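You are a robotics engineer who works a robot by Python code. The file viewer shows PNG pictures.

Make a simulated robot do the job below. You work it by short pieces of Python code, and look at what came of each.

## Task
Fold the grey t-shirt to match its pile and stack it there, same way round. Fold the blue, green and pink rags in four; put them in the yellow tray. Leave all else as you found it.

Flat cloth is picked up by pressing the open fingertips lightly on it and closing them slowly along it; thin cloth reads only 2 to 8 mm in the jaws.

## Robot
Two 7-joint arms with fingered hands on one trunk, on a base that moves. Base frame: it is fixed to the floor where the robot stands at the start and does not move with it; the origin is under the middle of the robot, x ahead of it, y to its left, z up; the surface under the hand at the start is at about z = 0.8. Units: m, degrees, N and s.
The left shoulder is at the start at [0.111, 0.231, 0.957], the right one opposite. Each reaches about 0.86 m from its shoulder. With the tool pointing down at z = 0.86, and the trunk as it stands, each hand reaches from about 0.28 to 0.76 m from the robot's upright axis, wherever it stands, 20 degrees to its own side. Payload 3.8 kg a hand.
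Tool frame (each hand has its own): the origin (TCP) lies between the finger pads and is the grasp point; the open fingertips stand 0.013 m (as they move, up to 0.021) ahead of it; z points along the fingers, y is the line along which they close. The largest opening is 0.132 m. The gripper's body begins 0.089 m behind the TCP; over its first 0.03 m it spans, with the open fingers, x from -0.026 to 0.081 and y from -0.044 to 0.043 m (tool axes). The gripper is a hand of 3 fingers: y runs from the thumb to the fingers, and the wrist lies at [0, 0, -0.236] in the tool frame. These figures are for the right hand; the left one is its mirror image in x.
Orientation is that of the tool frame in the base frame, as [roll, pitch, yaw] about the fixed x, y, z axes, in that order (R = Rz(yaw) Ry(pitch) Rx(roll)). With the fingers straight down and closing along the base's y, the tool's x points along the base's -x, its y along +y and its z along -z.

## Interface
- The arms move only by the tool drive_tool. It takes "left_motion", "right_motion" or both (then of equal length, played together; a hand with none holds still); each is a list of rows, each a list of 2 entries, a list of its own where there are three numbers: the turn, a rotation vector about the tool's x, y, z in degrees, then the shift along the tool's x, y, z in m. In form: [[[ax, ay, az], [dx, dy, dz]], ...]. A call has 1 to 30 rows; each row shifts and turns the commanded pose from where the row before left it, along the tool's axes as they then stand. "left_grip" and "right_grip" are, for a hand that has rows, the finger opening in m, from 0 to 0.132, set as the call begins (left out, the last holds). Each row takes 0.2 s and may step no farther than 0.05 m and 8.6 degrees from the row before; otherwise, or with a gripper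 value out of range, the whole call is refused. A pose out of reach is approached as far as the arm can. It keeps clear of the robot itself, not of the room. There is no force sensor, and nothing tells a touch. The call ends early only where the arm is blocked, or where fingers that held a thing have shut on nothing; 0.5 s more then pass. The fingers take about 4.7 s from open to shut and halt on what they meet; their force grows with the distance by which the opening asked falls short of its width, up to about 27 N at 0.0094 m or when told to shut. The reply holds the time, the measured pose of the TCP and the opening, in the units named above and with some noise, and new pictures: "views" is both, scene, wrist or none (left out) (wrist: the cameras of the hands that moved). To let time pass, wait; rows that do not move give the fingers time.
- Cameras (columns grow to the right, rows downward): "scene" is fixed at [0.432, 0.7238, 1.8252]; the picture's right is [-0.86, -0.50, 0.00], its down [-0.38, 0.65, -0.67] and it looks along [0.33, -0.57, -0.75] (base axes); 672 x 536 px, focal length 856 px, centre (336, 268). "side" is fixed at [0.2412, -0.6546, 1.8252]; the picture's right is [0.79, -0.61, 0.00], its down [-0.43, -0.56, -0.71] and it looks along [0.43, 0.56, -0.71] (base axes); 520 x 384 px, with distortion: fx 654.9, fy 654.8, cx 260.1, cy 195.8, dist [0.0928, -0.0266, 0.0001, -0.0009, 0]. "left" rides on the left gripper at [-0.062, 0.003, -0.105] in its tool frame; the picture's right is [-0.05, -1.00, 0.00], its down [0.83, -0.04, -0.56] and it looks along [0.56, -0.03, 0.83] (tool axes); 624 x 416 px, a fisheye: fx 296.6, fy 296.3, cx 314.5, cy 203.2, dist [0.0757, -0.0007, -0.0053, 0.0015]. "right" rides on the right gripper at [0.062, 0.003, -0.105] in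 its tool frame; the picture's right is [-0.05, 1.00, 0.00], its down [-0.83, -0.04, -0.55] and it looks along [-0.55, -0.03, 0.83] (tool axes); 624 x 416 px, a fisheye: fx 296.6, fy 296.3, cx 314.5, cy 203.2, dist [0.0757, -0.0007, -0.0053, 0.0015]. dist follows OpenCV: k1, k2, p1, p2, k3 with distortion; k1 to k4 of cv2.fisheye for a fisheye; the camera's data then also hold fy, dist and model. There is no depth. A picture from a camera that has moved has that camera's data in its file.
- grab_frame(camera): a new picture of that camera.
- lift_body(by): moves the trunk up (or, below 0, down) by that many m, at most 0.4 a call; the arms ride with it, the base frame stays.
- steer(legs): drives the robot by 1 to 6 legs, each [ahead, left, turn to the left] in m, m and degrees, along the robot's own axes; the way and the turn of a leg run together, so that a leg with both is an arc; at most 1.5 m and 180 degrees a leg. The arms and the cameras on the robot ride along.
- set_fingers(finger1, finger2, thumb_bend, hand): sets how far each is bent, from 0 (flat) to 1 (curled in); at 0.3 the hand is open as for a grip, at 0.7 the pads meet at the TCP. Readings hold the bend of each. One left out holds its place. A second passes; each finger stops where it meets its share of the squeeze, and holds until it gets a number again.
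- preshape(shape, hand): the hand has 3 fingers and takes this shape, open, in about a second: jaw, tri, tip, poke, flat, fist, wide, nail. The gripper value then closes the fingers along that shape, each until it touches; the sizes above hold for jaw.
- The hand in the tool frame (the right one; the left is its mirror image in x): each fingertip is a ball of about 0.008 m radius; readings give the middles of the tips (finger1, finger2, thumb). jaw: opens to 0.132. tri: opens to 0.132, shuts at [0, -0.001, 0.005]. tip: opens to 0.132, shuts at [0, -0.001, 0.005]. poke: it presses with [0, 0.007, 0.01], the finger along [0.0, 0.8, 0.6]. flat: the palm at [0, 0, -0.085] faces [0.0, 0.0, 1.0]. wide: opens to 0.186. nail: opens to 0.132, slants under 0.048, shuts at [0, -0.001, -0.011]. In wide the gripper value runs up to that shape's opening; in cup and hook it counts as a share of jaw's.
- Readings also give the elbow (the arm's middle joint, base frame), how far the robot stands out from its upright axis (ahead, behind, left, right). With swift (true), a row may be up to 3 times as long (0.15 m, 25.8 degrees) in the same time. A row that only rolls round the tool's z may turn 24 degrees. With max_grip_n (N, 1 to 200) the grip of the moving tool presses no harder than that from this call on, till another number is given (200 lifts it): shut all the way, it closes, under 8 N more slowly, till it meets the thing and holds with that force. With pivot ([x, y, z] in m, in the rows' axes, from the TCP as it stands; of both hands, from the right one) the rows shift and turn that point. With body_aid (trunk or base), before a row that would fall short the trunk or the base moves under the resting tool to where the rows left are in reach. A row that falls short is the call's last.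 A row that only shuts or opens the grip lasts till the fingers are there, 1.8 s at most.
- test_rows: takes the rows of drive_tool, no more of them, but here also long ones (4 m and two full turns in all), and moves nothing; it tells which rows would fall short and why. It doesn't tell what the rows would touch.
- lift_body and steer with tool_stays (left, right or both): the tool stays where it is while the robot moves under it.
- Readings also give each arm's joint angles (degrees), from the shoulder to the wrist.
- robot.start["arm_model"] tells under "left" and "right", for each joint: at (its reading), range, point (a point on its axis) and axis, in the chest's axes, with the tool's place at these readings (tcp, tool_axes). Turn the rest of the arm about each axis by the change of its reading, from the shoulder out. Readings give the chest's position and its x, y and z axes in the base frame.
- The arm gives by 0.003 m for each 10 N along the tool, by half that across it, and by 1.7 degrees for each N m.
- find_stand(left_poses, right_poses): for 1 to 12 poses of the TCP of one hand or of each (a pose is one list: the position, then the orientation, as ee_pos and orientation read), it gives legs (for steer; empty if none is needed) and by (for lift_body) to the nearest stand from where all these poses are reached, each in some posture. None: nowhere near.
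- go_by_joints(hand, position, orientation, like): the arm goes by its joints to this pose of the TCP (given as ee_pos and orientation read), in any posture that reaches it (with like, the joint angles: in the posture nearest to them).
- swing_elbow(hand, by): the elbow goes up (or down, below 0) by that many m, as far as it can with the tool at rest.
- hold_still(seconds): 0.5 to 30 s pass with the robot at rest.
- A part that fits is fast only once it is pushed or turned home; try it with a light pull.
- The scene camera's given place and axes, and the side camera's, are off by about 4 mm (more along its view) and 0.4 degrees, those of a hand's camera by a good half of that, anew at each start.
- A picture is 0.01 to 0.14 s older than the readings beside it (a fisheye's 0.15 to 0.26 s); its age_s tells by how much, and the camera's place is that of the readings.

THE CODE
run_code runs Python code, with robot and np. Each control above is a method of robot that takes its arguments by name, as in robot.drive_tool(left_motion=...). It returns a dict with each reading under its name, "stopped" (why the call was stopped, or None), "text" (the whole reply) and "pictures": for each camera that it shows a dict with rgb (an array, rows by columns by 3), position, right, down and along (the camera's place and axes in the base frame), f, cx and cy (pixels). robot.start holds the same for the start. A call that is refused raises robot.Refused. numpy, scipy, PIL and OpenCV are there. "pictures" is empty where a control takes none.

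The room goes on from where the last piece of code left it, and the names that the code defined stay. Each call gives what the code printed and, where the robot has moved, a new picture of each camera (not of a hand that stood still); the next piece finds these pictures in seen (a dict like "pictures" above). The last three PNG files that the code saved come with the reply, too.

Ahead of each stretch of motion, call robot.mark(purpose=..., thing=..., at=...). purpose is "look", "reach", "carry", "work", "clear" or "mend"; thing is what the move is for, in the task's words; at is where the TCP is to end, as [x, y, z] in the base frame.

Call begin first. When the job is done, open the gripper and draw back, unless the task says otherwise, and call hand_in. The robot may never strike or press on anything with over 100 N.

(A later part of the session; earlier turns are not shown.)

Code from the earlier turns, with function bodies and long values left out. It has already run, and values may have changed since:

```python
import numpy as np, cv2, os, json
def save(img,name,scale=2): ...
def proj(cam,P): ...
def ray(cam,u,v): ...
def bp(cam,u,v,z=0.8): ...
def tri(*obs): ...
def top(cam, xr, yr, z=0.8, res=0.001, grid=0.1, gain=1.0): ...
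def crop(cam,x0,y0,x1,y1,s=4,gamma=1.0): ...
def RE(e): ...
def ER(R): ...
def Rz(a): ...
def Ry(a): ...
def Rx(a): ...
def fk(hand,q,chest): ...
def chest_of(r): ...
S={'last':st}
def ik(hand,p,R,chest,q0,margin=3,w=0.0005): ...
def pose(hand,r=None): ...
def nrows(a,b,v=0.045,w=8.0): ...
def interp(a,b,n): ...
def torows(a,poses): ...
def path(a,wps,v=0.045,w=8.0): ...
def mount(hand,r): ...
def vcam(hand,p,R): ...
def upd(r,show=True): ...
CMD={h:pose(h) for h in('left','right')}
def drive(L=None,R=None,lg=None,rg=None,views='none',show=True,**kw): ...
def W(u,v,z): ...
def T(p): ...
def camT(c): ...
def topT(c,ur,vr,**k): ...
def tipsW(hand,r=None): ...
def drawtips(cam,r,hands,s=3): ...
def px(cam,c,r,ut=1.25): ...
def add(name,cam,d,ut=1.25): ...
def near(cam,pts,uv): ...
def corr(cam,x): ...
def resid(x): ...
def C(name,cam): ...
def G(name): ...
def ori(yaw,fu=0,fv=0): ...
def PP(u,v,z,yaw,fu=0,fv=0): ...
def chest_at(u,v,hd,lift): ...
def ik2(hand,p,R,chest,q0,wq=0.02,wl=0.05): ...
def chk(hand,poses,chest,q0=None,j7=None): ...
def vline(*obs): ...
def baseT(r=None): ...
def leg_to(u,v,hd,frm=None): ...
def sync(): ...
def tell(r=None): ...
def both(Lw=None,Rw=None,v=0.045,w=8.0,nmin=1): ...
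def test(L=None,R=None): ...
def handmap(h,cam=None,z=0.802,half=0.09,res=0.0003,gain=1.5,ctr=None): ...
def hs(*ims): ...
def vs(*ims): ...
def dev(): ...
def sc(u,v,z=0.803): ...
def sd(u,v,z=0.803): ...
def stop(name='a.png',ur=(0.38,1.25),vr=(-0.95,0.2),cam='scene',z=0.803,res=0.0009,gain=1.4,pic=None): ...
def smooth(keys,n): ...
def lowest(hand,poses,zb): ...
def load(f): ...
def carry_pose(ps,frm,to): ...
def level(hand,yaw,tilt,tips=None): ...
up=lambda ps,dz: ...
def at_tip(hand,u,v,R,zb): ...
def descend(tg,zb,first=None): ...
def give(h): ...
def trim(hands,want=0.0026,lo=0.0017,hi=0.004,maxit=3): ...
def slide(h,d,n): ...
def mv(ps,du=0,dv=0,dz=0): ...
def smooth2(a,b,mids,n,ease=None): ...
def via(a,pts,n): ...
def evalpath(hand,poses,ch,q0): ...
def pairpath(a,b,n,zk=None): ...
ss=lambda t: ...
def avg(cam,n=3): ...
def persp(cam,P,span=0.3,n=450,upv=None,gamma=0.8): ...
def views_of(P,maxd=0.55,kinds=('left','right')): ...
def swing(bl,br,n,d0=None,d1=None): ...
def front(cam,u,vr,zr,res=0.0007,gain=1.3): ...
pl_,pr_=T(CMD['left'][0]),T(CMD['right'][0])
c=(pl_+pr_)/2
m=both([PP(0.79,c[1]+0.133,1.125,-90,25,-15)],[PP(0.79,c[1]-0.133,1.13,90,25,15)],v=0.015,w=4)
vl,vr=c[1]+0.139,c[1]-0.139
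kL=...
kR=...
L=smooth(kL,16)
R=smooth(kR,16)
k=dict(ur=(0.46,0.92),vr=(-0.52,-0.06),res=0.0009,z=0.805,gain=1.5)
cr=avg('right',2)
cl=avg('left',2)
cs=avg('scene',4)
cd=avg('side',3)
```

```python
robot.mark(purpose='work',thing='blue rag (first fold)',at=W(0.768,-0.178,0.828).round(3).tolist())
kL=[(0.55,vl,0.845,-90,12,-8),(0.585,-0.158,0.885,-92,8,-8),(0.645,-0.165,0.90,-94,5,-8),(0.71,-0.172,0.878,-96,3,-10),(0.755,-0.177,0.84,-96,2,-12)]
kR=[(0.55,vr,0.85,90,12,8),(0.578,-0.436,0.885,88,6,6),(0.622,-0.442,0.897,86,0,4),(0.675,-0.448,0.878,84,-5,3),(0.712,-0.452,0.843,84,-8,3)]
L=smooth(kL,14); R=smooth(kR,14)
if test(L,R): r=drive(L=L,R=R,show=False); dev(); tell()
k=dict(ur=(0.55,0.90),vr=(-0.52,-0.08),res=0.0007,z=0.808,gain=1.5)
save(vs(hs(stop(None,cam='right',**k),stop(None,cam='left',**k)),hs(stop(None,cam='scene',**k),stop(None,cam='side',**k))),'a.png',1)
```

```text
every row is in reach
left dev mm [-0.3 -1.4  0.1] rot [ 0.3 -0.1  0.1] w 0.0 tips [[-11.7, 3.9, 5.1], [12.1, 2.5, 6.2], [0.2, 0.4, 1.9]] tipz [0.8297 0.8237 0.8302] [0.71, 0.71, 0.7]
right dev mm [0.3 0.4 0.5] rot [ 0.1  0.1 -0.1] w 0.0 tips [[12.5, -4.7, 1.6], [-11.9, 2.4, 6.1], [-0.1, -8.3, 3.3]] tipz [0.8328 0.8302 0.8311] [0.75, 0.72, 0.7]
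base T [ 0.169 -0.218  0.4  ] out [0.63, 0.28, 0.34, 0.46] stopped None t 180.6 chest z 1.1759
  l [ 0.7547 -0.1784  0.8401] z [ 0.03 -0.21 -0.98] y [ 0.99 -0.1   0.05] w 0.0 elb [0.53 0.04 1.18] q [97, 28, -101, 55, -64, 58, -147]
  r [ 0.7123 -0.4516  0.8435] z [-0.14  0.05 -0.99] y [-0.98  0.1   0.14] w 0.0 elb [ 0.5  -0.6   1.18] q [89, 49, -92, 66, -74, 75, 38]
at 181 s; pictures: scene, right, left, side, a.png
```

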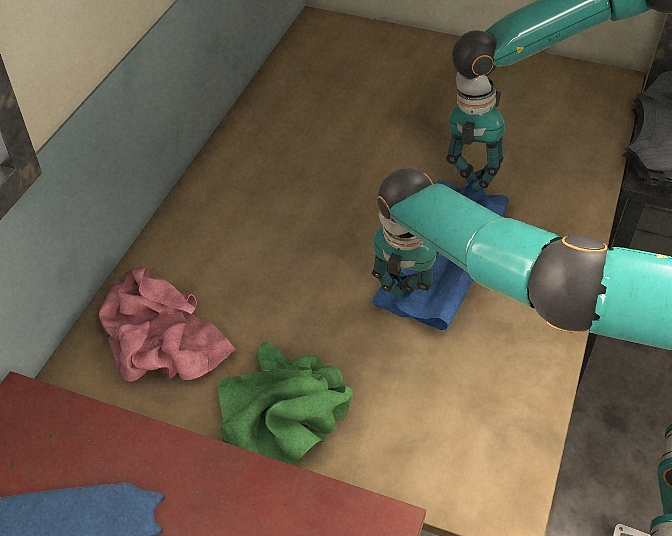

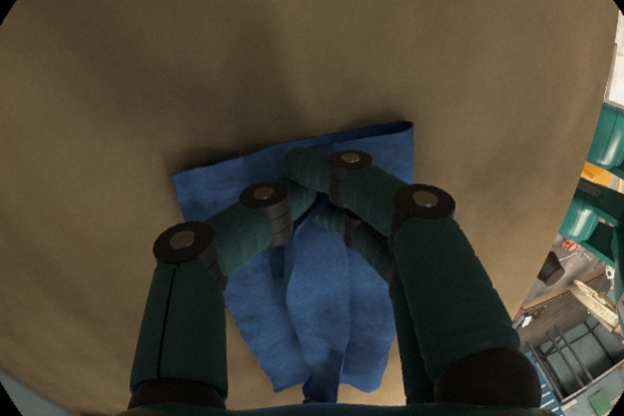

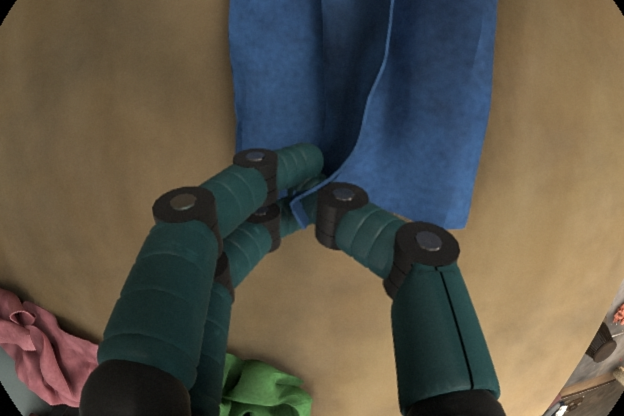

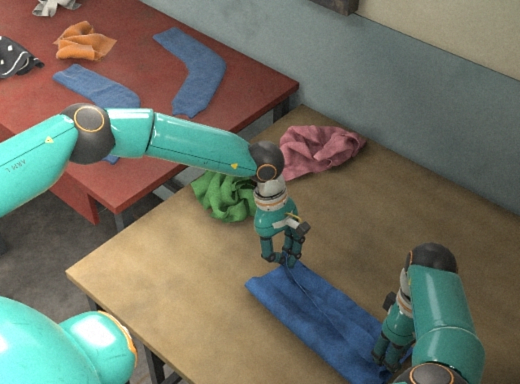

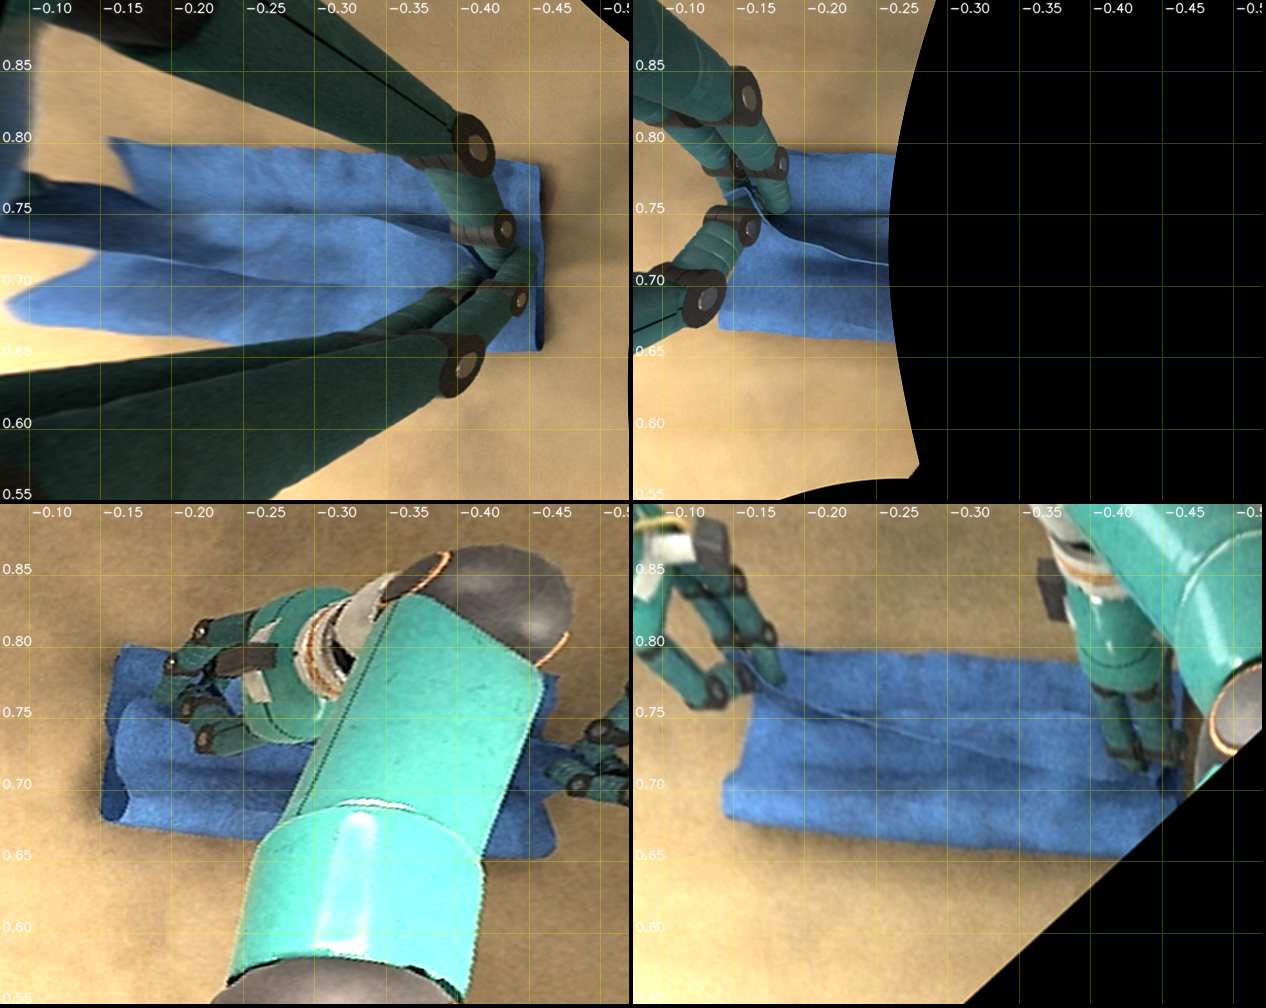

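```python
robot.mark(purpose='clear',thing='blue rag',at=W(0.82,-0.18,0.84).round(3).tolist())
L=[PP(0.754,-0.176,0.835,-96,4,-9),PP(0.753,-0.175,0.830,-96,6,-6)]; R=[PP(0.714,-0.452,0.838,84,-3,2),PP(0.716,-0.452,0.833,84,2,0)]
r=drive(L=L,R=R,show=False)
r=drive(L=[CMD['left']],R=[CMD['right']],lg=0.04,rg=0.04,show=False); dev()
pl=robot.grab_frame(camera='left')['pictures']['left']; pr=robot.grab_frame(camera='right')['pictures']['right']
save(hs(handmap('left',pl,z=0.812,half=0.1,res=0.00035,gain=1.6),handmap('right',pr,z=0.816,half=0.1,res=0.00035,gain=2)),'b.png',1)
```

```text
left dev mm [ 0.2 -0.4  0.8] rot [-0.2 -0.2  0.2] w 0.0418 tips [[-12.2, 29.4, 4.9], [11.5, 28.7, 4.5], [0.2, -28.9, 4.2]] tipz [0.8226 0.8206 0.8152] [0.58, 0.58, 0.57]
right dev mm [-0.1 -0.1  0.7] rot [ 0.  -0.2 -0.2] w 0.04 tips [[11.3, 28.1, 5.0], [-11.9, 27.9, 5.7], [-0.3, -29.1, 4.4]] tipz [0.8196 0.8191 0.8223] [0.58, 0.58, 0.58]
at 183 s; pictures: scene, right, left, side, b.png
```

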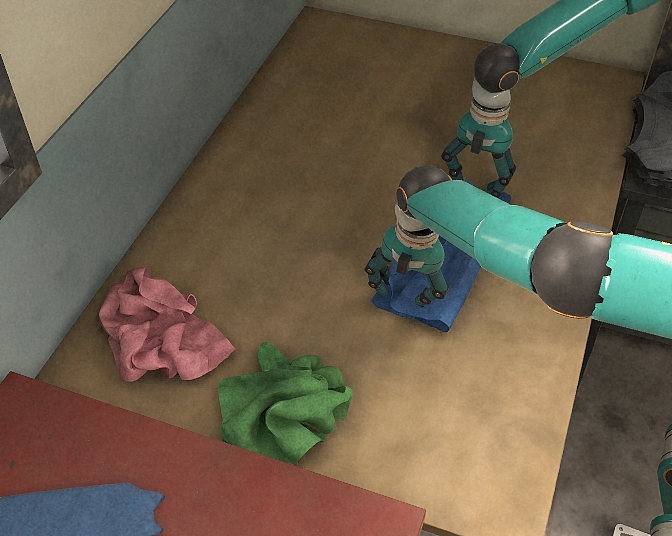

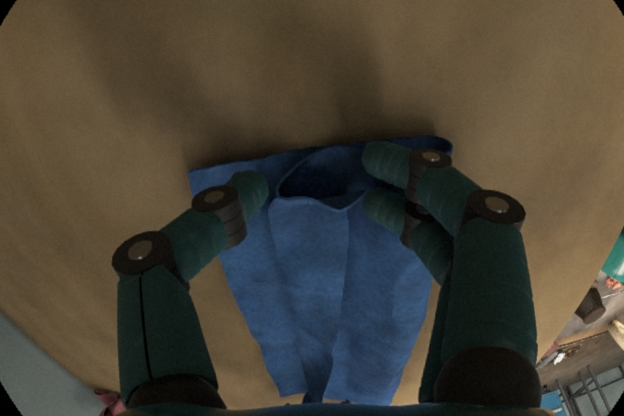

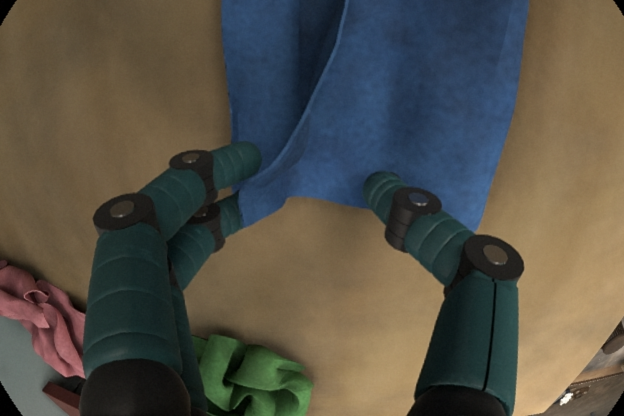

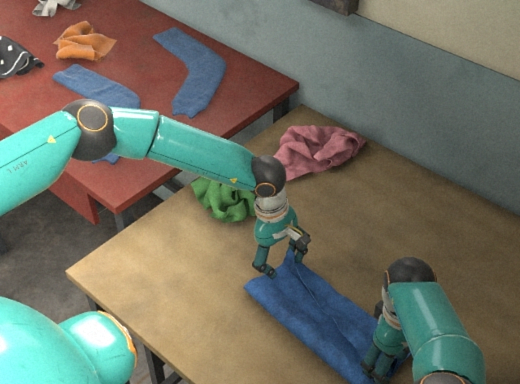

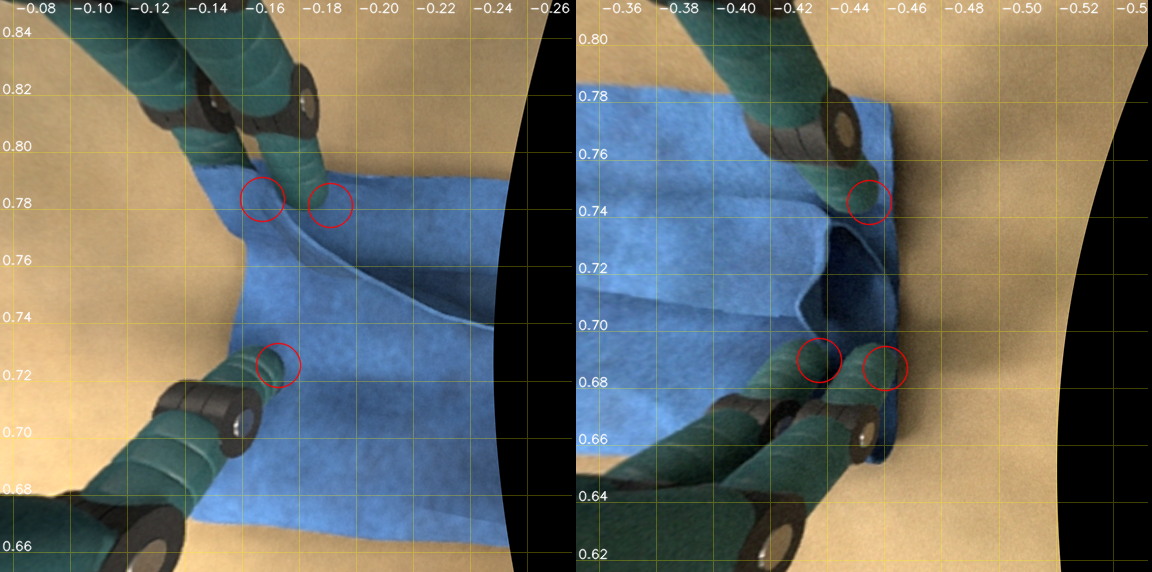

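```python
kL=[(0.753,-0.175,0.830,-96,6,-6),(0.775,-0.188,0.83,-96,12,-8),(0.805,-0.203,0.832,-96,18,-10),(0.84,-0.21,0.836,-96,24,-10)]
kR=[(0.716,-0.452,0.833,84,2,0),(0.745,-0.436,0.833,84,7,0),(0.785,-0.425,0.835,84,12,0),(0.83,-0.425,0.838,84,16,0)]
L=lowest('left',smooth(kL,9),[0.813,0.812]+[0.811]*6+[0.815]); R=lowest('right',smooth(kR,9),[0.818,0.817]+[0.816]*6+[0.82])
L+=[mv(L[-1],0,0,0.025)]; R+=[mv(R[-1],0,0,0.025)]
L+=interp(L[-1],PP(0.72,-0.08,0.93,-60,10,-12),5); R+=interp(R[-1],PP(0.76,-0.40,0.93,50,10,0),5)
if test(L,R): r=drive(L=L,R=R,show=False); tell()
k=dict(ur=(0.58,0.88),vr=(-0.52,-0.08),res=0.0007,z=0.808,gain=1.5)
save(vs(hs(stop(None,cam='right',**k),stop(None,cam='left',**k)),hs(stop(None,cam='scene',**k),stop(None,cam='side',**k))),'a.png',1)
```

```text
every row is in reach
base T [ 0.168 -0.218  0.4  ] out [0.64, 0.28, 0.45, 0.45] stopped None t 186.3 chest z 1.1759
  l [ 0.7191 -0.0797  0.9298] z [ 0.18 -0.21 -0.96] y [0.86 0.51 0.05] w 0.0415 elb [0.48 0.15 1.29] q [111, 54, -111, 90, -68, 47, -101]
  r [ 0.7599 -0.3999  0.9301] z [ 0.18  0.   -0.98] y [-0.75  0.64 -0.13] w 0.0395 elb [ 0.5  -0.59  1.24] q [101, 51, -95, 79, -84, 67, 88]
at 186 s; pictures: scene, right, left, side, a.png
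```

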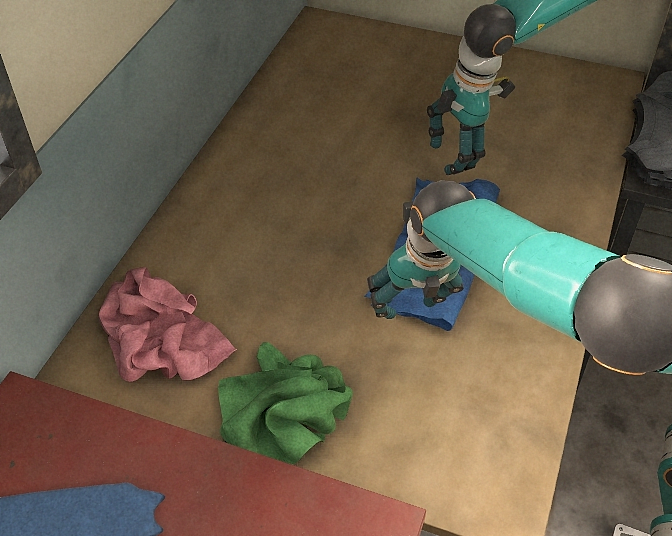

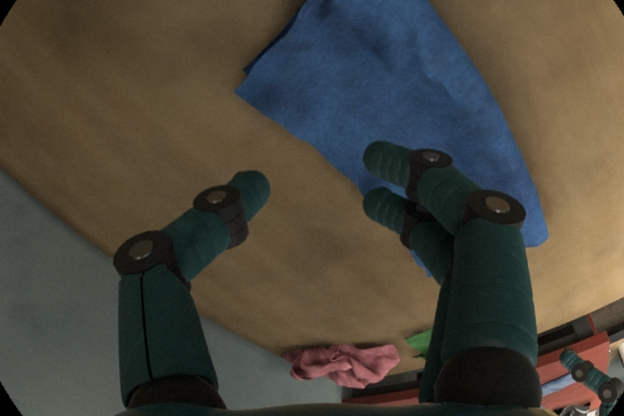

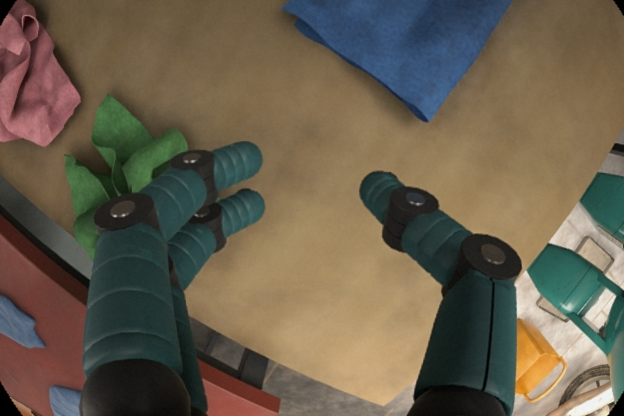

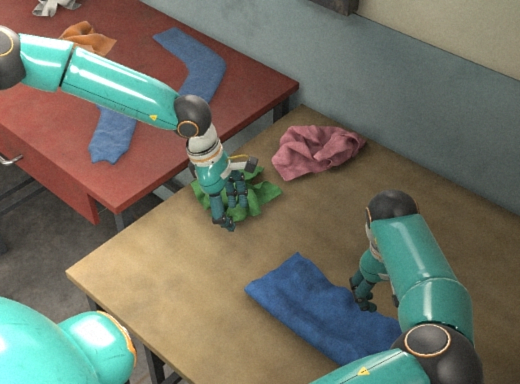

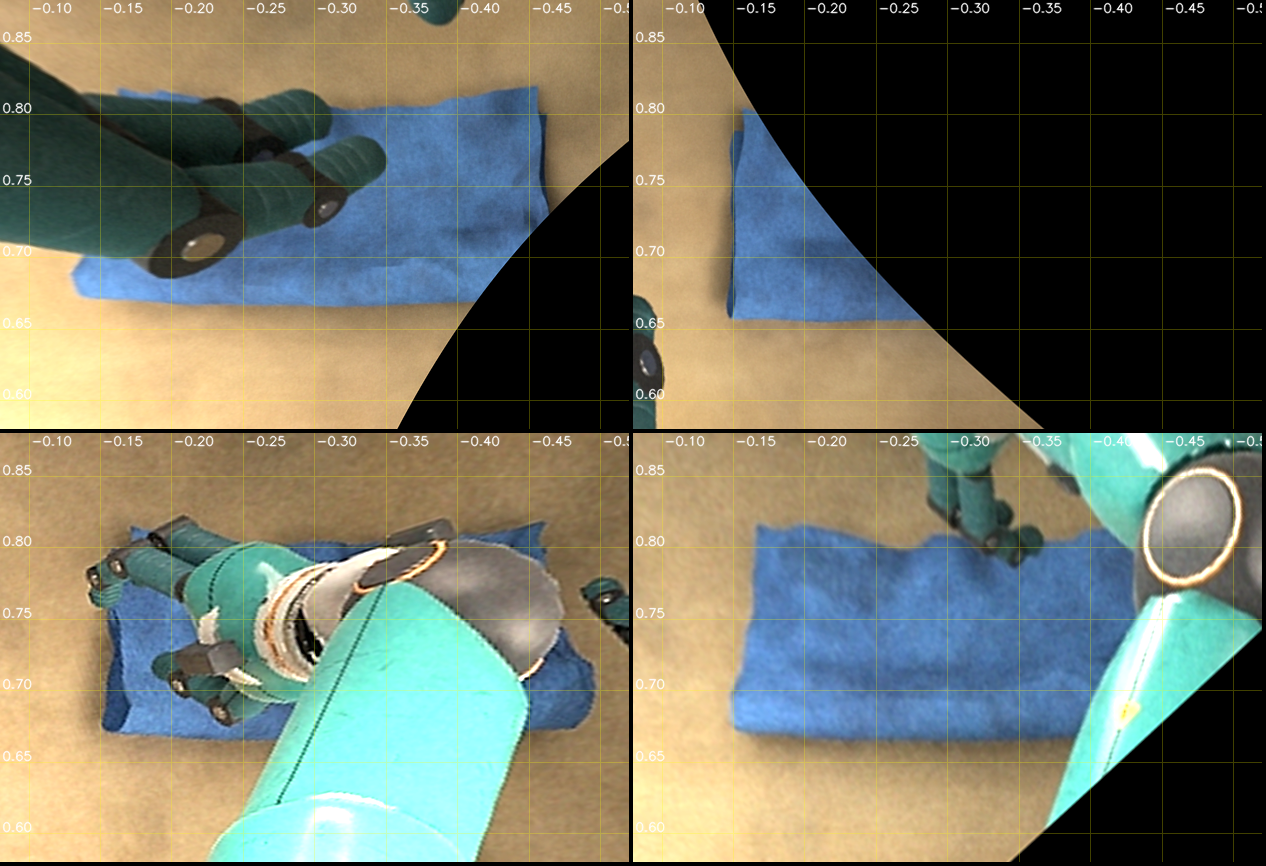

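```python
robot.mark(purpose='reach',thing='blue rag (middle of the halved rag)',at=W(0.735,-0.308,0.817).round(3).tolist())
RM=level('right',0,0)
m=both([PP(0.58,0.03,1.02,-30,15,0)],[(W(0.735,-0.308,0.875),RM)])
if test(**m): r=drive(**m,rg=0.045,show=False); tell()
k=dict(ur=(0.62,0.86),vr=(-0.52,-0.10),res=0.0007,z=0.808,gain=1.5)
save(vs(hs(stop(None,cam='right',**k),stop(None,cam='left',**k)),hs(stop(None,cam='scene',**k),stop(None,cam='side',**k))),'a.png',1)
```

```text
every row is in reach
base T [ 0.169 -0.218  0.4  ] out [0.62, 0.28, 0.55, 0.37] stopped None t 188.4 chest z 1.1757
  l [0.5796 0.0299 1.0195] z [ 0.26 -0.01 -0.97] y [0.48 0.87 0.12] w 0.0415 elb [0.35 0.25 1.36] q [135, 82, -124, 128, -85, 59, -54]
  r [ 0.7353 -0.3081  0.8749] z [ 0.    0.03 -1.  ] y [-0.    1.    0.03] w 0.0447 elb [ 0.52 -0.51  1.2 ] q [98, 35, -96, 66, -76, 70, 138]
at 188 s; pictures: scene, right, left, side, a.png
```

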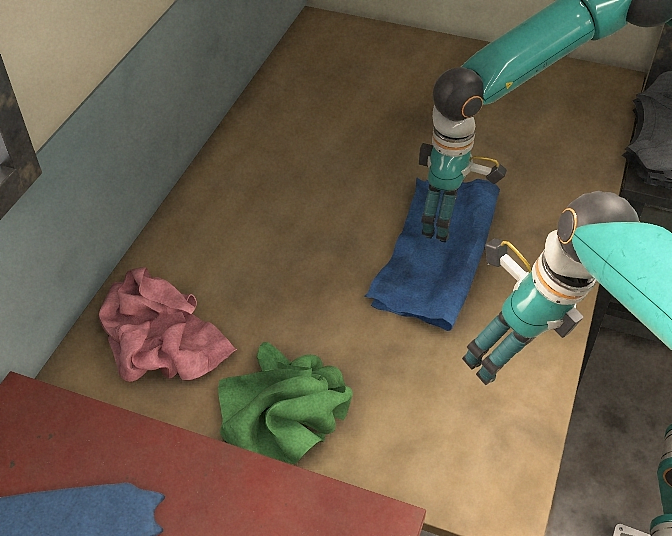

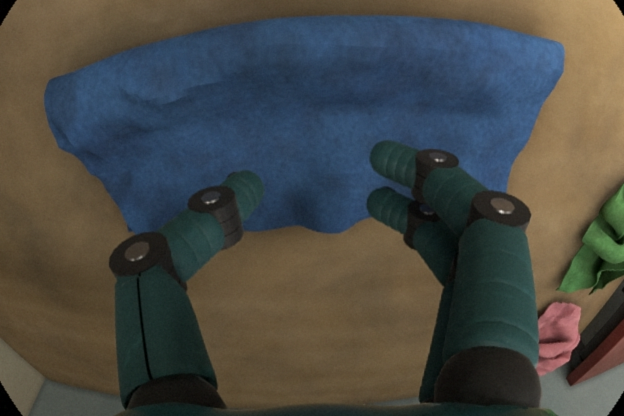

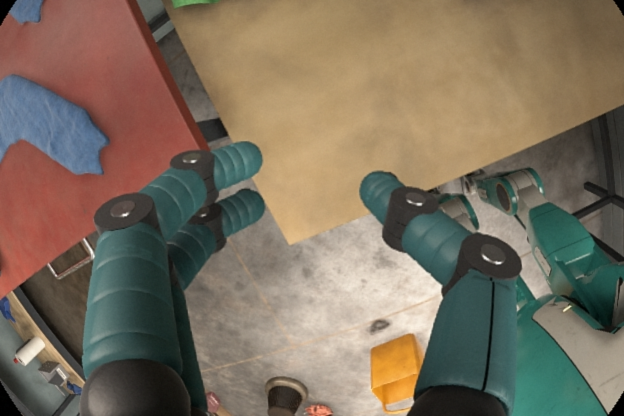

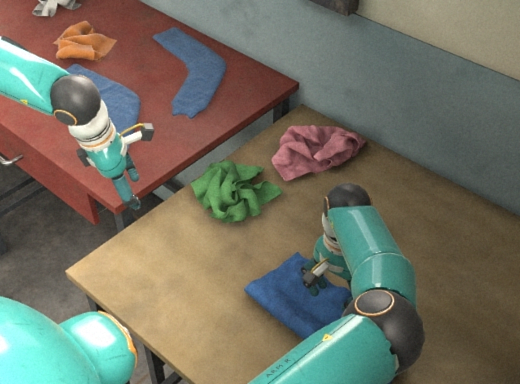

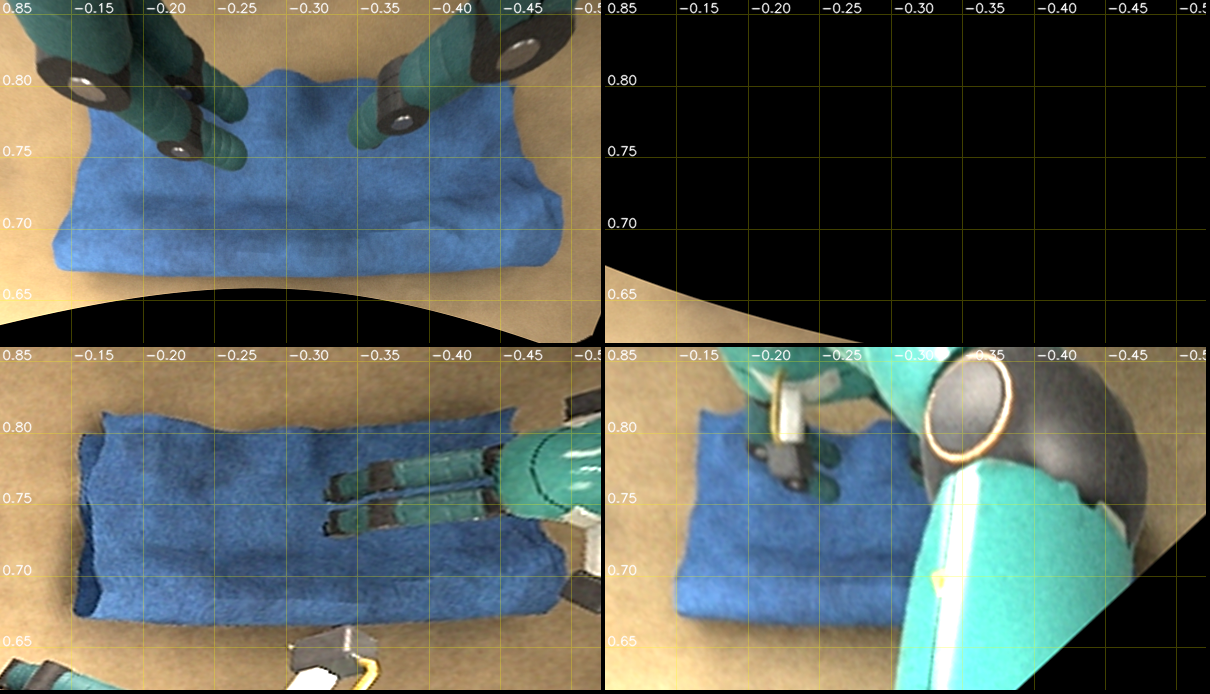

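```python
import inspect
tell()
```

```text
base T [ 0.169 -0.218  0.4  ] out [0.62, 0.28, 0.55, 0.37] stopped None t 188.4 chest z 1.1757
  l [0.5796 0.0299 1.0195] z [ 0.26 -0.01 -0.97] y [0.48 0.87 0.12] w 0.0415 elb [0.35 0.25 1.36] q [135, 82, -124, 128, -85, 59, -54]
  r [ 0.7353 -0.3081  0.8749] z [ 0.    0.03 -1.  ] y [-0.    1.    0.03] w 0.0447 elb [ 0.52 -0.51  1.2 ] q [98, 35, -96, 66, -76, 70, 138]
at 188 s; pictures: none, as the robot has not moved
```

```python
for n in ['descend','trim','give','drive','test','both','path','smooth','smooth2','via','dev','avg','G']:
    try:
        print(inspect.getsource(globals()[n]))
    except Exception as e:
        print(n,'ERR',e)
stop('a.png',ur=(0.45,1.25),vr=(-0.6,0.2),res=0.001)
pr=robot.grab_frame(camera='right')
print(type(pr), list(pr.keys()) if isinstance(pr,dict) else None)
save(G('right')['rgb'],'b.png',1)
```

```text
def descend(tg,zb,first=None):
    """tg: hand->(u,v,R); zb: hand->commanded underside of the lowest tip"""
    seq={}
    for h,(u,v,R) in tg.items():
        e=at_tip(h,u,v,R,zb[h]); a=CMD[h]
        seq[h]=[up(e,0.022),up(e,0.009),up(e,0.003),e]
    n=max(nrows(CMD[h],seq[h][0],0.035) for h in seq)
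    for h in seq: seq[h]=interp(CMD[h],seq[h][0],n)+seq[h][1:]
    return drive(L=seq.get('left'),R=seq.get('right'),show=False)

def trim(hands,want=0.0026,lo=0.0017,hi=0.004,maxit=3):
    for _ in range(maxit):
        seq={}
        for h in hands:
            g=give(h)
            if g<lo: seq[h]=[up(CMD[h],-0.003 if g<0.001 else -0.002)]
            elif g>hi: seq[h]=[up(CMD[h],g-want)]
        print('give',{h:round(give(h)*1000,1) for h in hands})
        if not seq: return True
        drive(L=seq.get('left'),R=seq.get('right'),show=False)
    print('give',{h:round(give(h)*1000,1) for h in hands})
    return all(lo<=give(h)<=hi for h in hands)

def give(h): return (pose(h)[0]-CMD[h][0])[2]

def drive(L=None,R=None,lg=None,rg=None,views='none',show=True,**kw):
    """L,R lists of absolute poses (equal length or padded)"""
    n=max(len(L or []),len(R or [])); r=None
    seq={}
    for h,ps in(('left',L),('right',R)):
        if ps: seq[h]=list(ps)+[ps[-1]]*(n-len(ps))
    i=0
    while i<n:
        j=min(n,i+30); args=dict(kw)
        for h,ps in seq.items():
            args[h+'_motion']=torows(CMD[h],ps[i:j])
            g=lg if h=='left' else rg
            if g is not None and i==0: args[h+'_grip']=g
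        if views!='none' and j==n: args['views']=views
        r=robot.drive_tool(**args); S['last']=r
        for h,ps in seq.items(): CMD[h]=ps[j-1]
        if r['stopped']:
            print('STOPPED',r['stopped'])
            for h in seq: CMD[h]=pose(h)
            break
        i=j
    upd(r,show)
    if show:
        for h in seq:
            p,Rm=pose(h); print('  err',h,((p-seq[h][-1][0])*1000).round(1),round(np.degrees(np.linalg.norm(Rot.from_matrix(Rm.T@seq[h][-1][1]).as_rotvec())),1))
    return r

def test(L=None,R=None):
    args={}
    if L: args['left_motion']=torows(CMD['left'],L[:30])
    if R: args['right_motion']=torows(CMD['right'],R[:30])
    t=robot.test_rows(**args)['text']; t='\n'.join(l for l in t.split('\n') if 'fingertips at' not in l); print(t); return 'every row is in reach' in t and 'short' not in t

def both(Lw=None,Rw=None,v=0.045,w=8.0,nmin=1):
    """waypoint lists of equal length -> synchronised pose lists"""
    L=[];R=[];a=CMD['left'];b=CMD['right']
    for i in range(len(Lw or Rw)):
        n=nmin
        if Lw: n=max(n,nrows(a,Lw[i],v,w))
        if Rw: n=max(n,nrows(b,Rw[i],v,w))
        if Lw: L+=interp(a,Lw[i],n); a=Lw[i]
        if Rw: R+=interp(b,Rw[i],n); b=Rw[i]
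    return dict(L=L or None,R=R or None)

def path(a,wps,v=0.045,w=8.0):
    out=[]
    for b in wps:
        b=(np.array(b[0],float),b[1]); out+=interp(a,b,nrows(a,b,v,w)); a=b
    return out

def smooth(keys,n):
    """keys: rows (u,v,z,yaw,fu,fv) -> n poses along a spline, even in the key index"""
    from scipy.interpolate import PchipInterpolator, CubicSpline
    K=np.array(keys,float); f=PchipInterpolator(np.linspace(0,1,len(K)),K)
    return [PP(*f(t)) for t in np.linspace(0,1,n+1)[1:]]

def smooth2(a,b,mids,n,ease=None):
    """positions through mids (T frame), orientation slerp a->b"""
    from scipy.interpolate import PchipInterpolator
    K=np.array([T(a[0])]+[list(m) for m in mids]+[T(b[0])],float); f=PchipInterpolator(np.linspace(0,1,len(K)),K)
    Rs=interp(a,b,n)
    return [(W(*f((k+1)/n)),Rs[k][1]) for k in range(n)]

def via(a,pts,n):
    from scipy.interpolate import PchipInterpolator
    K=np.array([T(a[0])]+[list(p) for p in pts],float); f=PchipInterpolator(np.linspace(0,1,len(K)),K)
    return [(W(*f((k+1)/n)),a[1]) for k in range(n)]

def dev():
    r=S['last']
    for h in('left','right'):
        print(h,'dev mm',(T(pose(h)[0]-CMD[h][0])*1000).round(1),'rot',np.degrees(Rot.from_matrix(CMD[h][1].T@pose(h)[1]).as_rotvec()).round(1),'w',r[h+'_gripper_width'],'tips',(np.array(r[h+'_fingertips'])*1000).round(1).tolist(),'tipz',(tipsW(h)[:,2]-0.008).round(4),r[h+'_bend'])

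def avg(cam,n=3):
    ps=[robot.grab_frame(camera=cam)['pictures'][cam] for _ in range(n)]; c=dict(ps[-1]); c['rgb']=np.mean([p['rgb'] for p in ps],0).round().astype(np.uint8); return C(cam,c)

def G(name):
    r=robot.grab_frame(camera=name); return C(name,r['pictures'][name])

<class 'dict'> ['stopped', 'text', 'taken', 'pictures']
at 188 s; pictures: a.png, b.png
```

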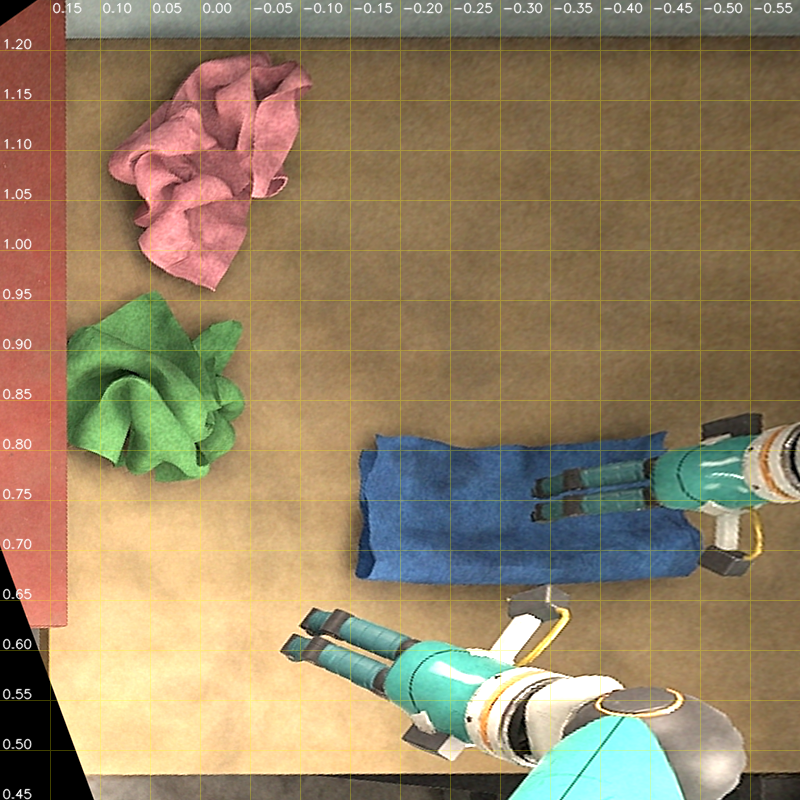

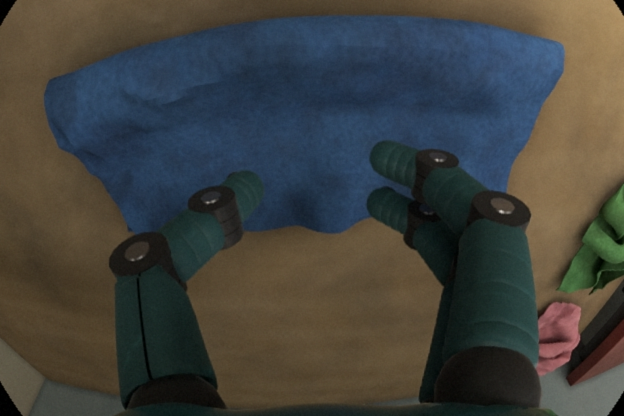

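```python
robot.mark(purpose='reach',thing='blue rag',at=W(0.735,-0.311,0.815).tolist())
descend({'right':(0.735,-0.311,RM)},{'right':0.803})
trim(['right'])
dev()
save(handmap('right',robot.grab_frame(camera='right')['pictures']['right'],z=0.808,half=0.17,res=0.0005),'a.png',1)
```

```text
give {'right': np.float64(1.5)}
give {'right': np.float64(3.0)}
left dev mm [-0.7  0.  -0.6] rot [ 0.3 -0.1 -0.1] w 0.0415 tips [[-12.3, 28.0, 3.9], [12.5, 28.3, 4.9], [0.2, -28.9, 4.2]] tipz [1.0139 1.0073 1.0037] [0.58, 0.58, 0.58]
right dev mm [0.5 0.3 3. ] rot [ 0.2 -0.1 -0.2] w 0.045 tips [[12.2, 31.4, 5.3], [-11.9, 30.5, 6.6], [-0.3, -31.7, 4.4]] tipz [0.8052 0.8039 0.8043] [0.56, 0.56, 0.56]
at 190 s; pictures: scene, right, side, a.png
```

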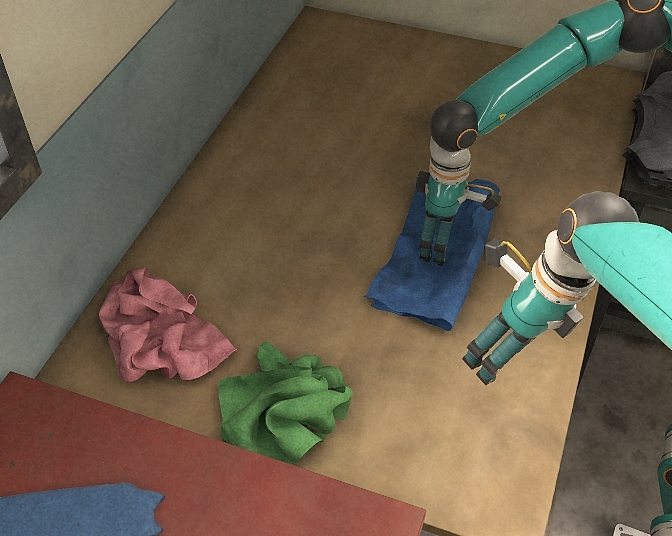

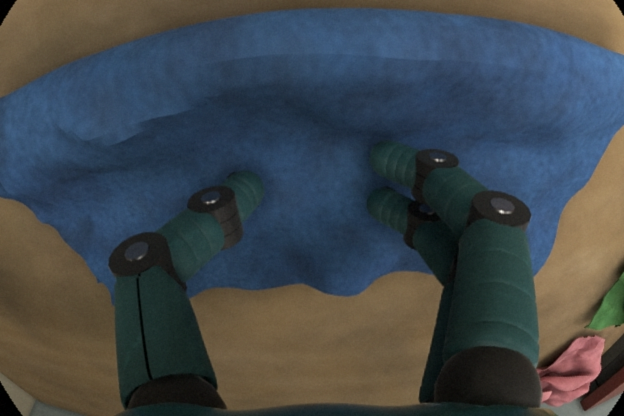

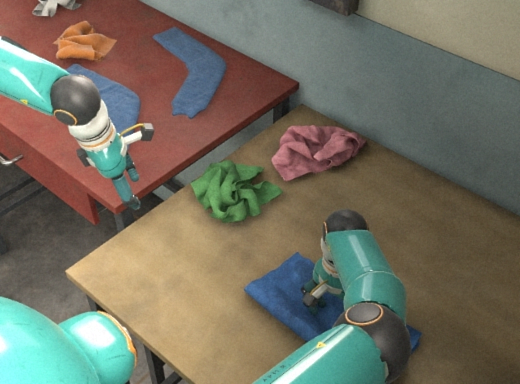

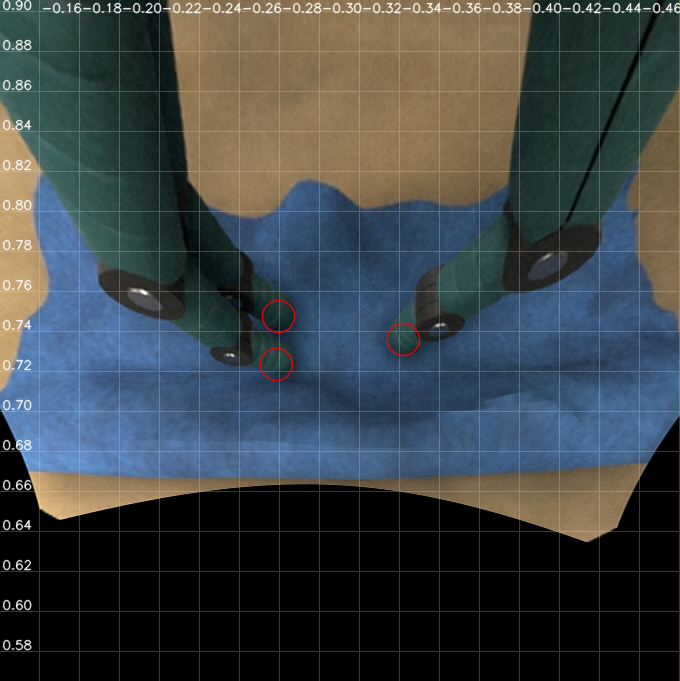

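```python
robot.mark(purpose='work',thing='blue rag',at=W(0.735,-0.311,0.818).tolist())
drive(R=[CMD['right']]*2,rg=0.0,show=False,max_grip_n=12)
dev()
save(hs([persp(avg('scene'),W(0.735,-0.311,0.81),0.42,500)[0],persp(avg('side'),W(0.735,-0.311,0.81),0.42,500)[0]]),'a.png',1)
```

```text
left dev mm [-0.7  0.  -0.4] rot [ 0.3 -0.1 -0.1] w 0.0415 tips [[-12.3, 28.0, 3.9], [12.5, 28.3, 4.9], [0.2, -28.9, 4.2]] tipz [1.0141 1.0075 1.0039] [0.58, 0.58, 0.58]
right dev mm [0.  1.4 3.5] rot [-0.2 -0.2 -0.2] w 0.001 tips [[11.9, 7.9, 6.9], [-12.1, 7.5, 6.1], [0.3, -11.0, 4.0]] tipz [0.8035 0.8043 0.8057] [0.7, 0.7, 0.69]
Traceback (most recent call last):
  File "code88", line 4, in <module>
    save(hs([persp(avg('scene'),W(0.735,-0.311,0.81),0.42,500)[0],persp(avg('side'),W(0.735,-0.311,0.81),0.42,500)[0]]),'a.png',1)
         ~~^^^^^^^^^^^^^^^^^^^^^^^^^^^^^^^^^^^^^^^^^^^^^^^^^^^^^^^^^^^^^^^^^^^^^^^^^^^^^^^^^^^^^^^^^^^^^^^^^^^^^^^^^^^^
  File "code19", line 3, in hs
    H=max(i.shape[0] for i in ims); return np.hstack([np.pad(i,((0,H-i.shape[0]),(0,4),(0,0))) for i in ims])
  File "code19", line 3, in <genexpr>
    H=max(i.shape[0] for i in ims); return np.hstack([np.pad(i,((0,H-i.shape[0]),(0,4),(0,0))) for i in ims])
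          ^^^^^^^
AttributeError: 'list' object has no attribute 'shape'
at 193 s; pictures: scene, right, side
```

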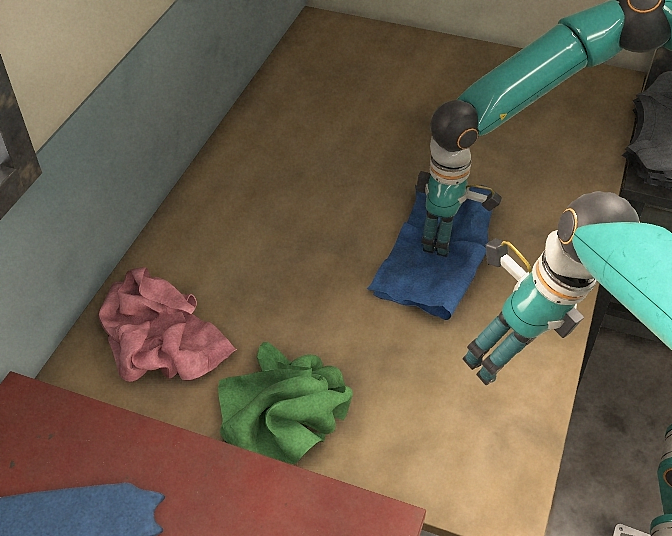

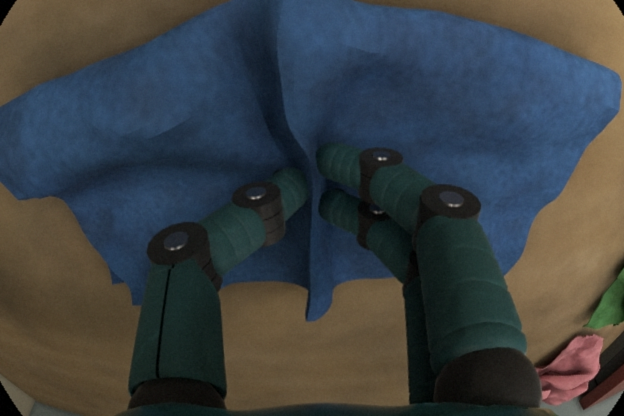

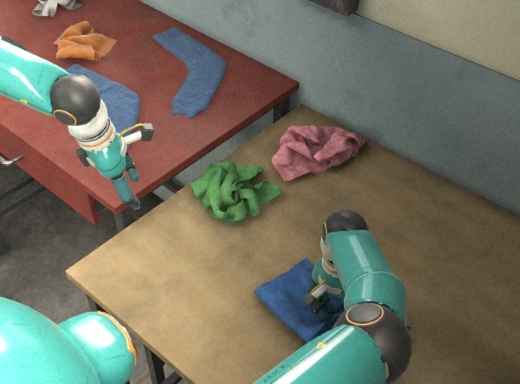

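```python
save(hs(persp(avg('scene'),W(0.735,-0.311,0.81),0.42,600)[0],persp(avg('side'),W(0.735,-0.311,0.81),0.42,600)[0]),'a.png',1)
c=avg('right',4)
im=(255*(c['rgb']/255.)**0.7).astype(np.uint8)
save(cv2.resize(im,None,fx=2,fy=2,interpolation=cv2.INTER_CUBIC),'b.png',1)
print(S['last']['text'])
```

```text
clock: 192.5
left_ee_pos: [0.566, 0.1272, 1.0196]
left_orientation: [172.7, 13.1, 158.9]
left_gripper_width: 0.0415
left_shape: jaw
left_bend: [0.58, 0.58, 0.58]
left_fingertips: [[-0.0123, 0.028, 0.0039], [0.0125, 0.0283, 0.0049], [0.0002, -0.0289, 0.0042]]
left_joint angles: [135.2, 81.9, -123.5, 128.5, -84.8, 58.7, -54.6]
left_elbow: [0.3031, 0.3068, 1.3591]
right_ee_pos: [0.7767, -0.1813, 0.8181]
right_orientation: [177.9, 0.2, -170.1]
right_gripper_width: 0.001
right_shape: jaw
right_bend: [0.7, 0.7, 0.69]
right_fingertips: [[0.0119, 0.0079, 0.0069], [-0.0121, 0.0075, 0.0061], [0.0003, -0.011, 0.004]]
right_joint angles: [93.4, 31.9, -96.9, 61.5, -78.0, 65.5, 136.3]
right_elbow: [0.602, -0.4049, 1.165]
right joints allow a turn about the tool's z of: [40.0, -300.0]
trunk travel left (down, up): [-0.472, 0.009]
robot x, y, heading: [0.2029, -0.1868, 10.1]
stands out: [0.62, 0.28, 0.55, 0.36]
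chest position: [0.1949, -0.1899, 1.1758]
chest axes: [[0.9704, 0.1718, -0.1698], [-0.1744, 0.9847, -0.0002], [0.1672, 0.0298, 0.9855]]
at 193 s; pictures: a.png, b.png
```

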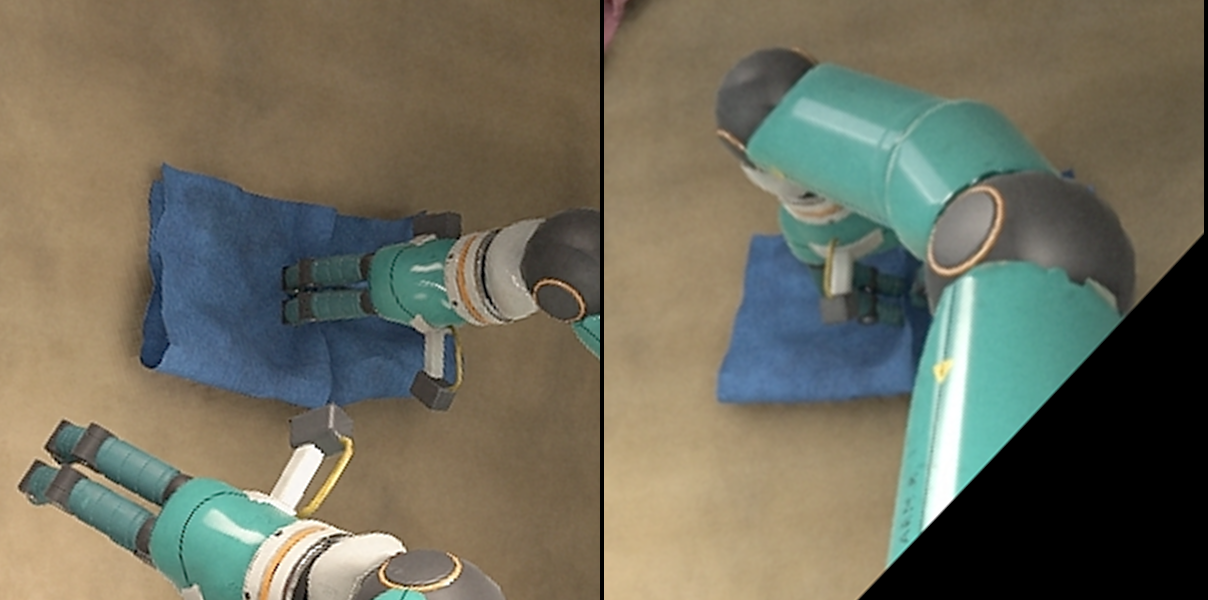

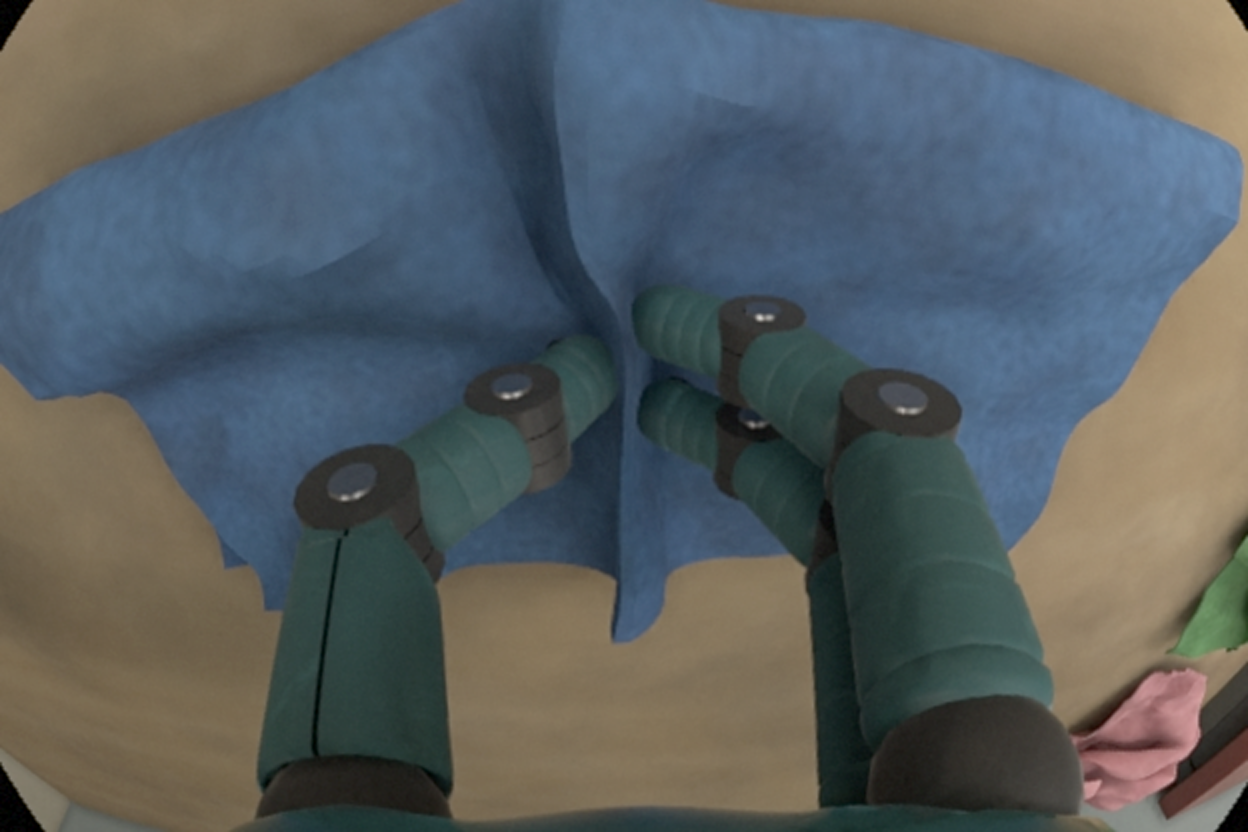

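```python
robot.mark(purpose='work',thing='blue rag',at=W(0.735,-0.311,0.88).tolist())
a=CMD['right']
drive(R=[up(a,z) for z in (0.008,0.02,0.036,0.053,0.066)],show=False)
dev()
save(hs(persp(avg('scene'),W(0.735,-0.311,0.83),0.42,600)[0],persp(avg('side'),W(0.735,-0.311,0.83),0.42,600)[0]),'a.png',1)
c=avg('right',4)
im=(255*(c['rgb']/255.)**0.7).astype(np.uint8)
save(cv2.resize(im,None,fx=1.6,fy=1.6,interpolation=cv2.INTER_CUBIC),'b.png',1)
```

```text
left dev mm [-0.2 -0.2  0.1] rot [ 0.3 -0.1 -0.1] w 0.0415 tips [[-12.3, 28.0, 3.9], [12.5, 28.3, 4.9], [0.2, -28.9, 4.2]] tipz [1.0146 1.008  1.0044] [0.58, 0.58, 0.58]
right dev mm [ 0.1 -0.   0.4] rot [ 0.  -0.1 -0.2] w 0.0008 tips [[11.3, 7.3, 5.6], [-12.1, 7.5, 6.1], [0.3, -11.0, 4.0]] tipz [0.8676 0.8672 0.8686] [0.7, 0.7, 0.69]
at 194 s; pictures: scene, right, side, a.png, b.png
```

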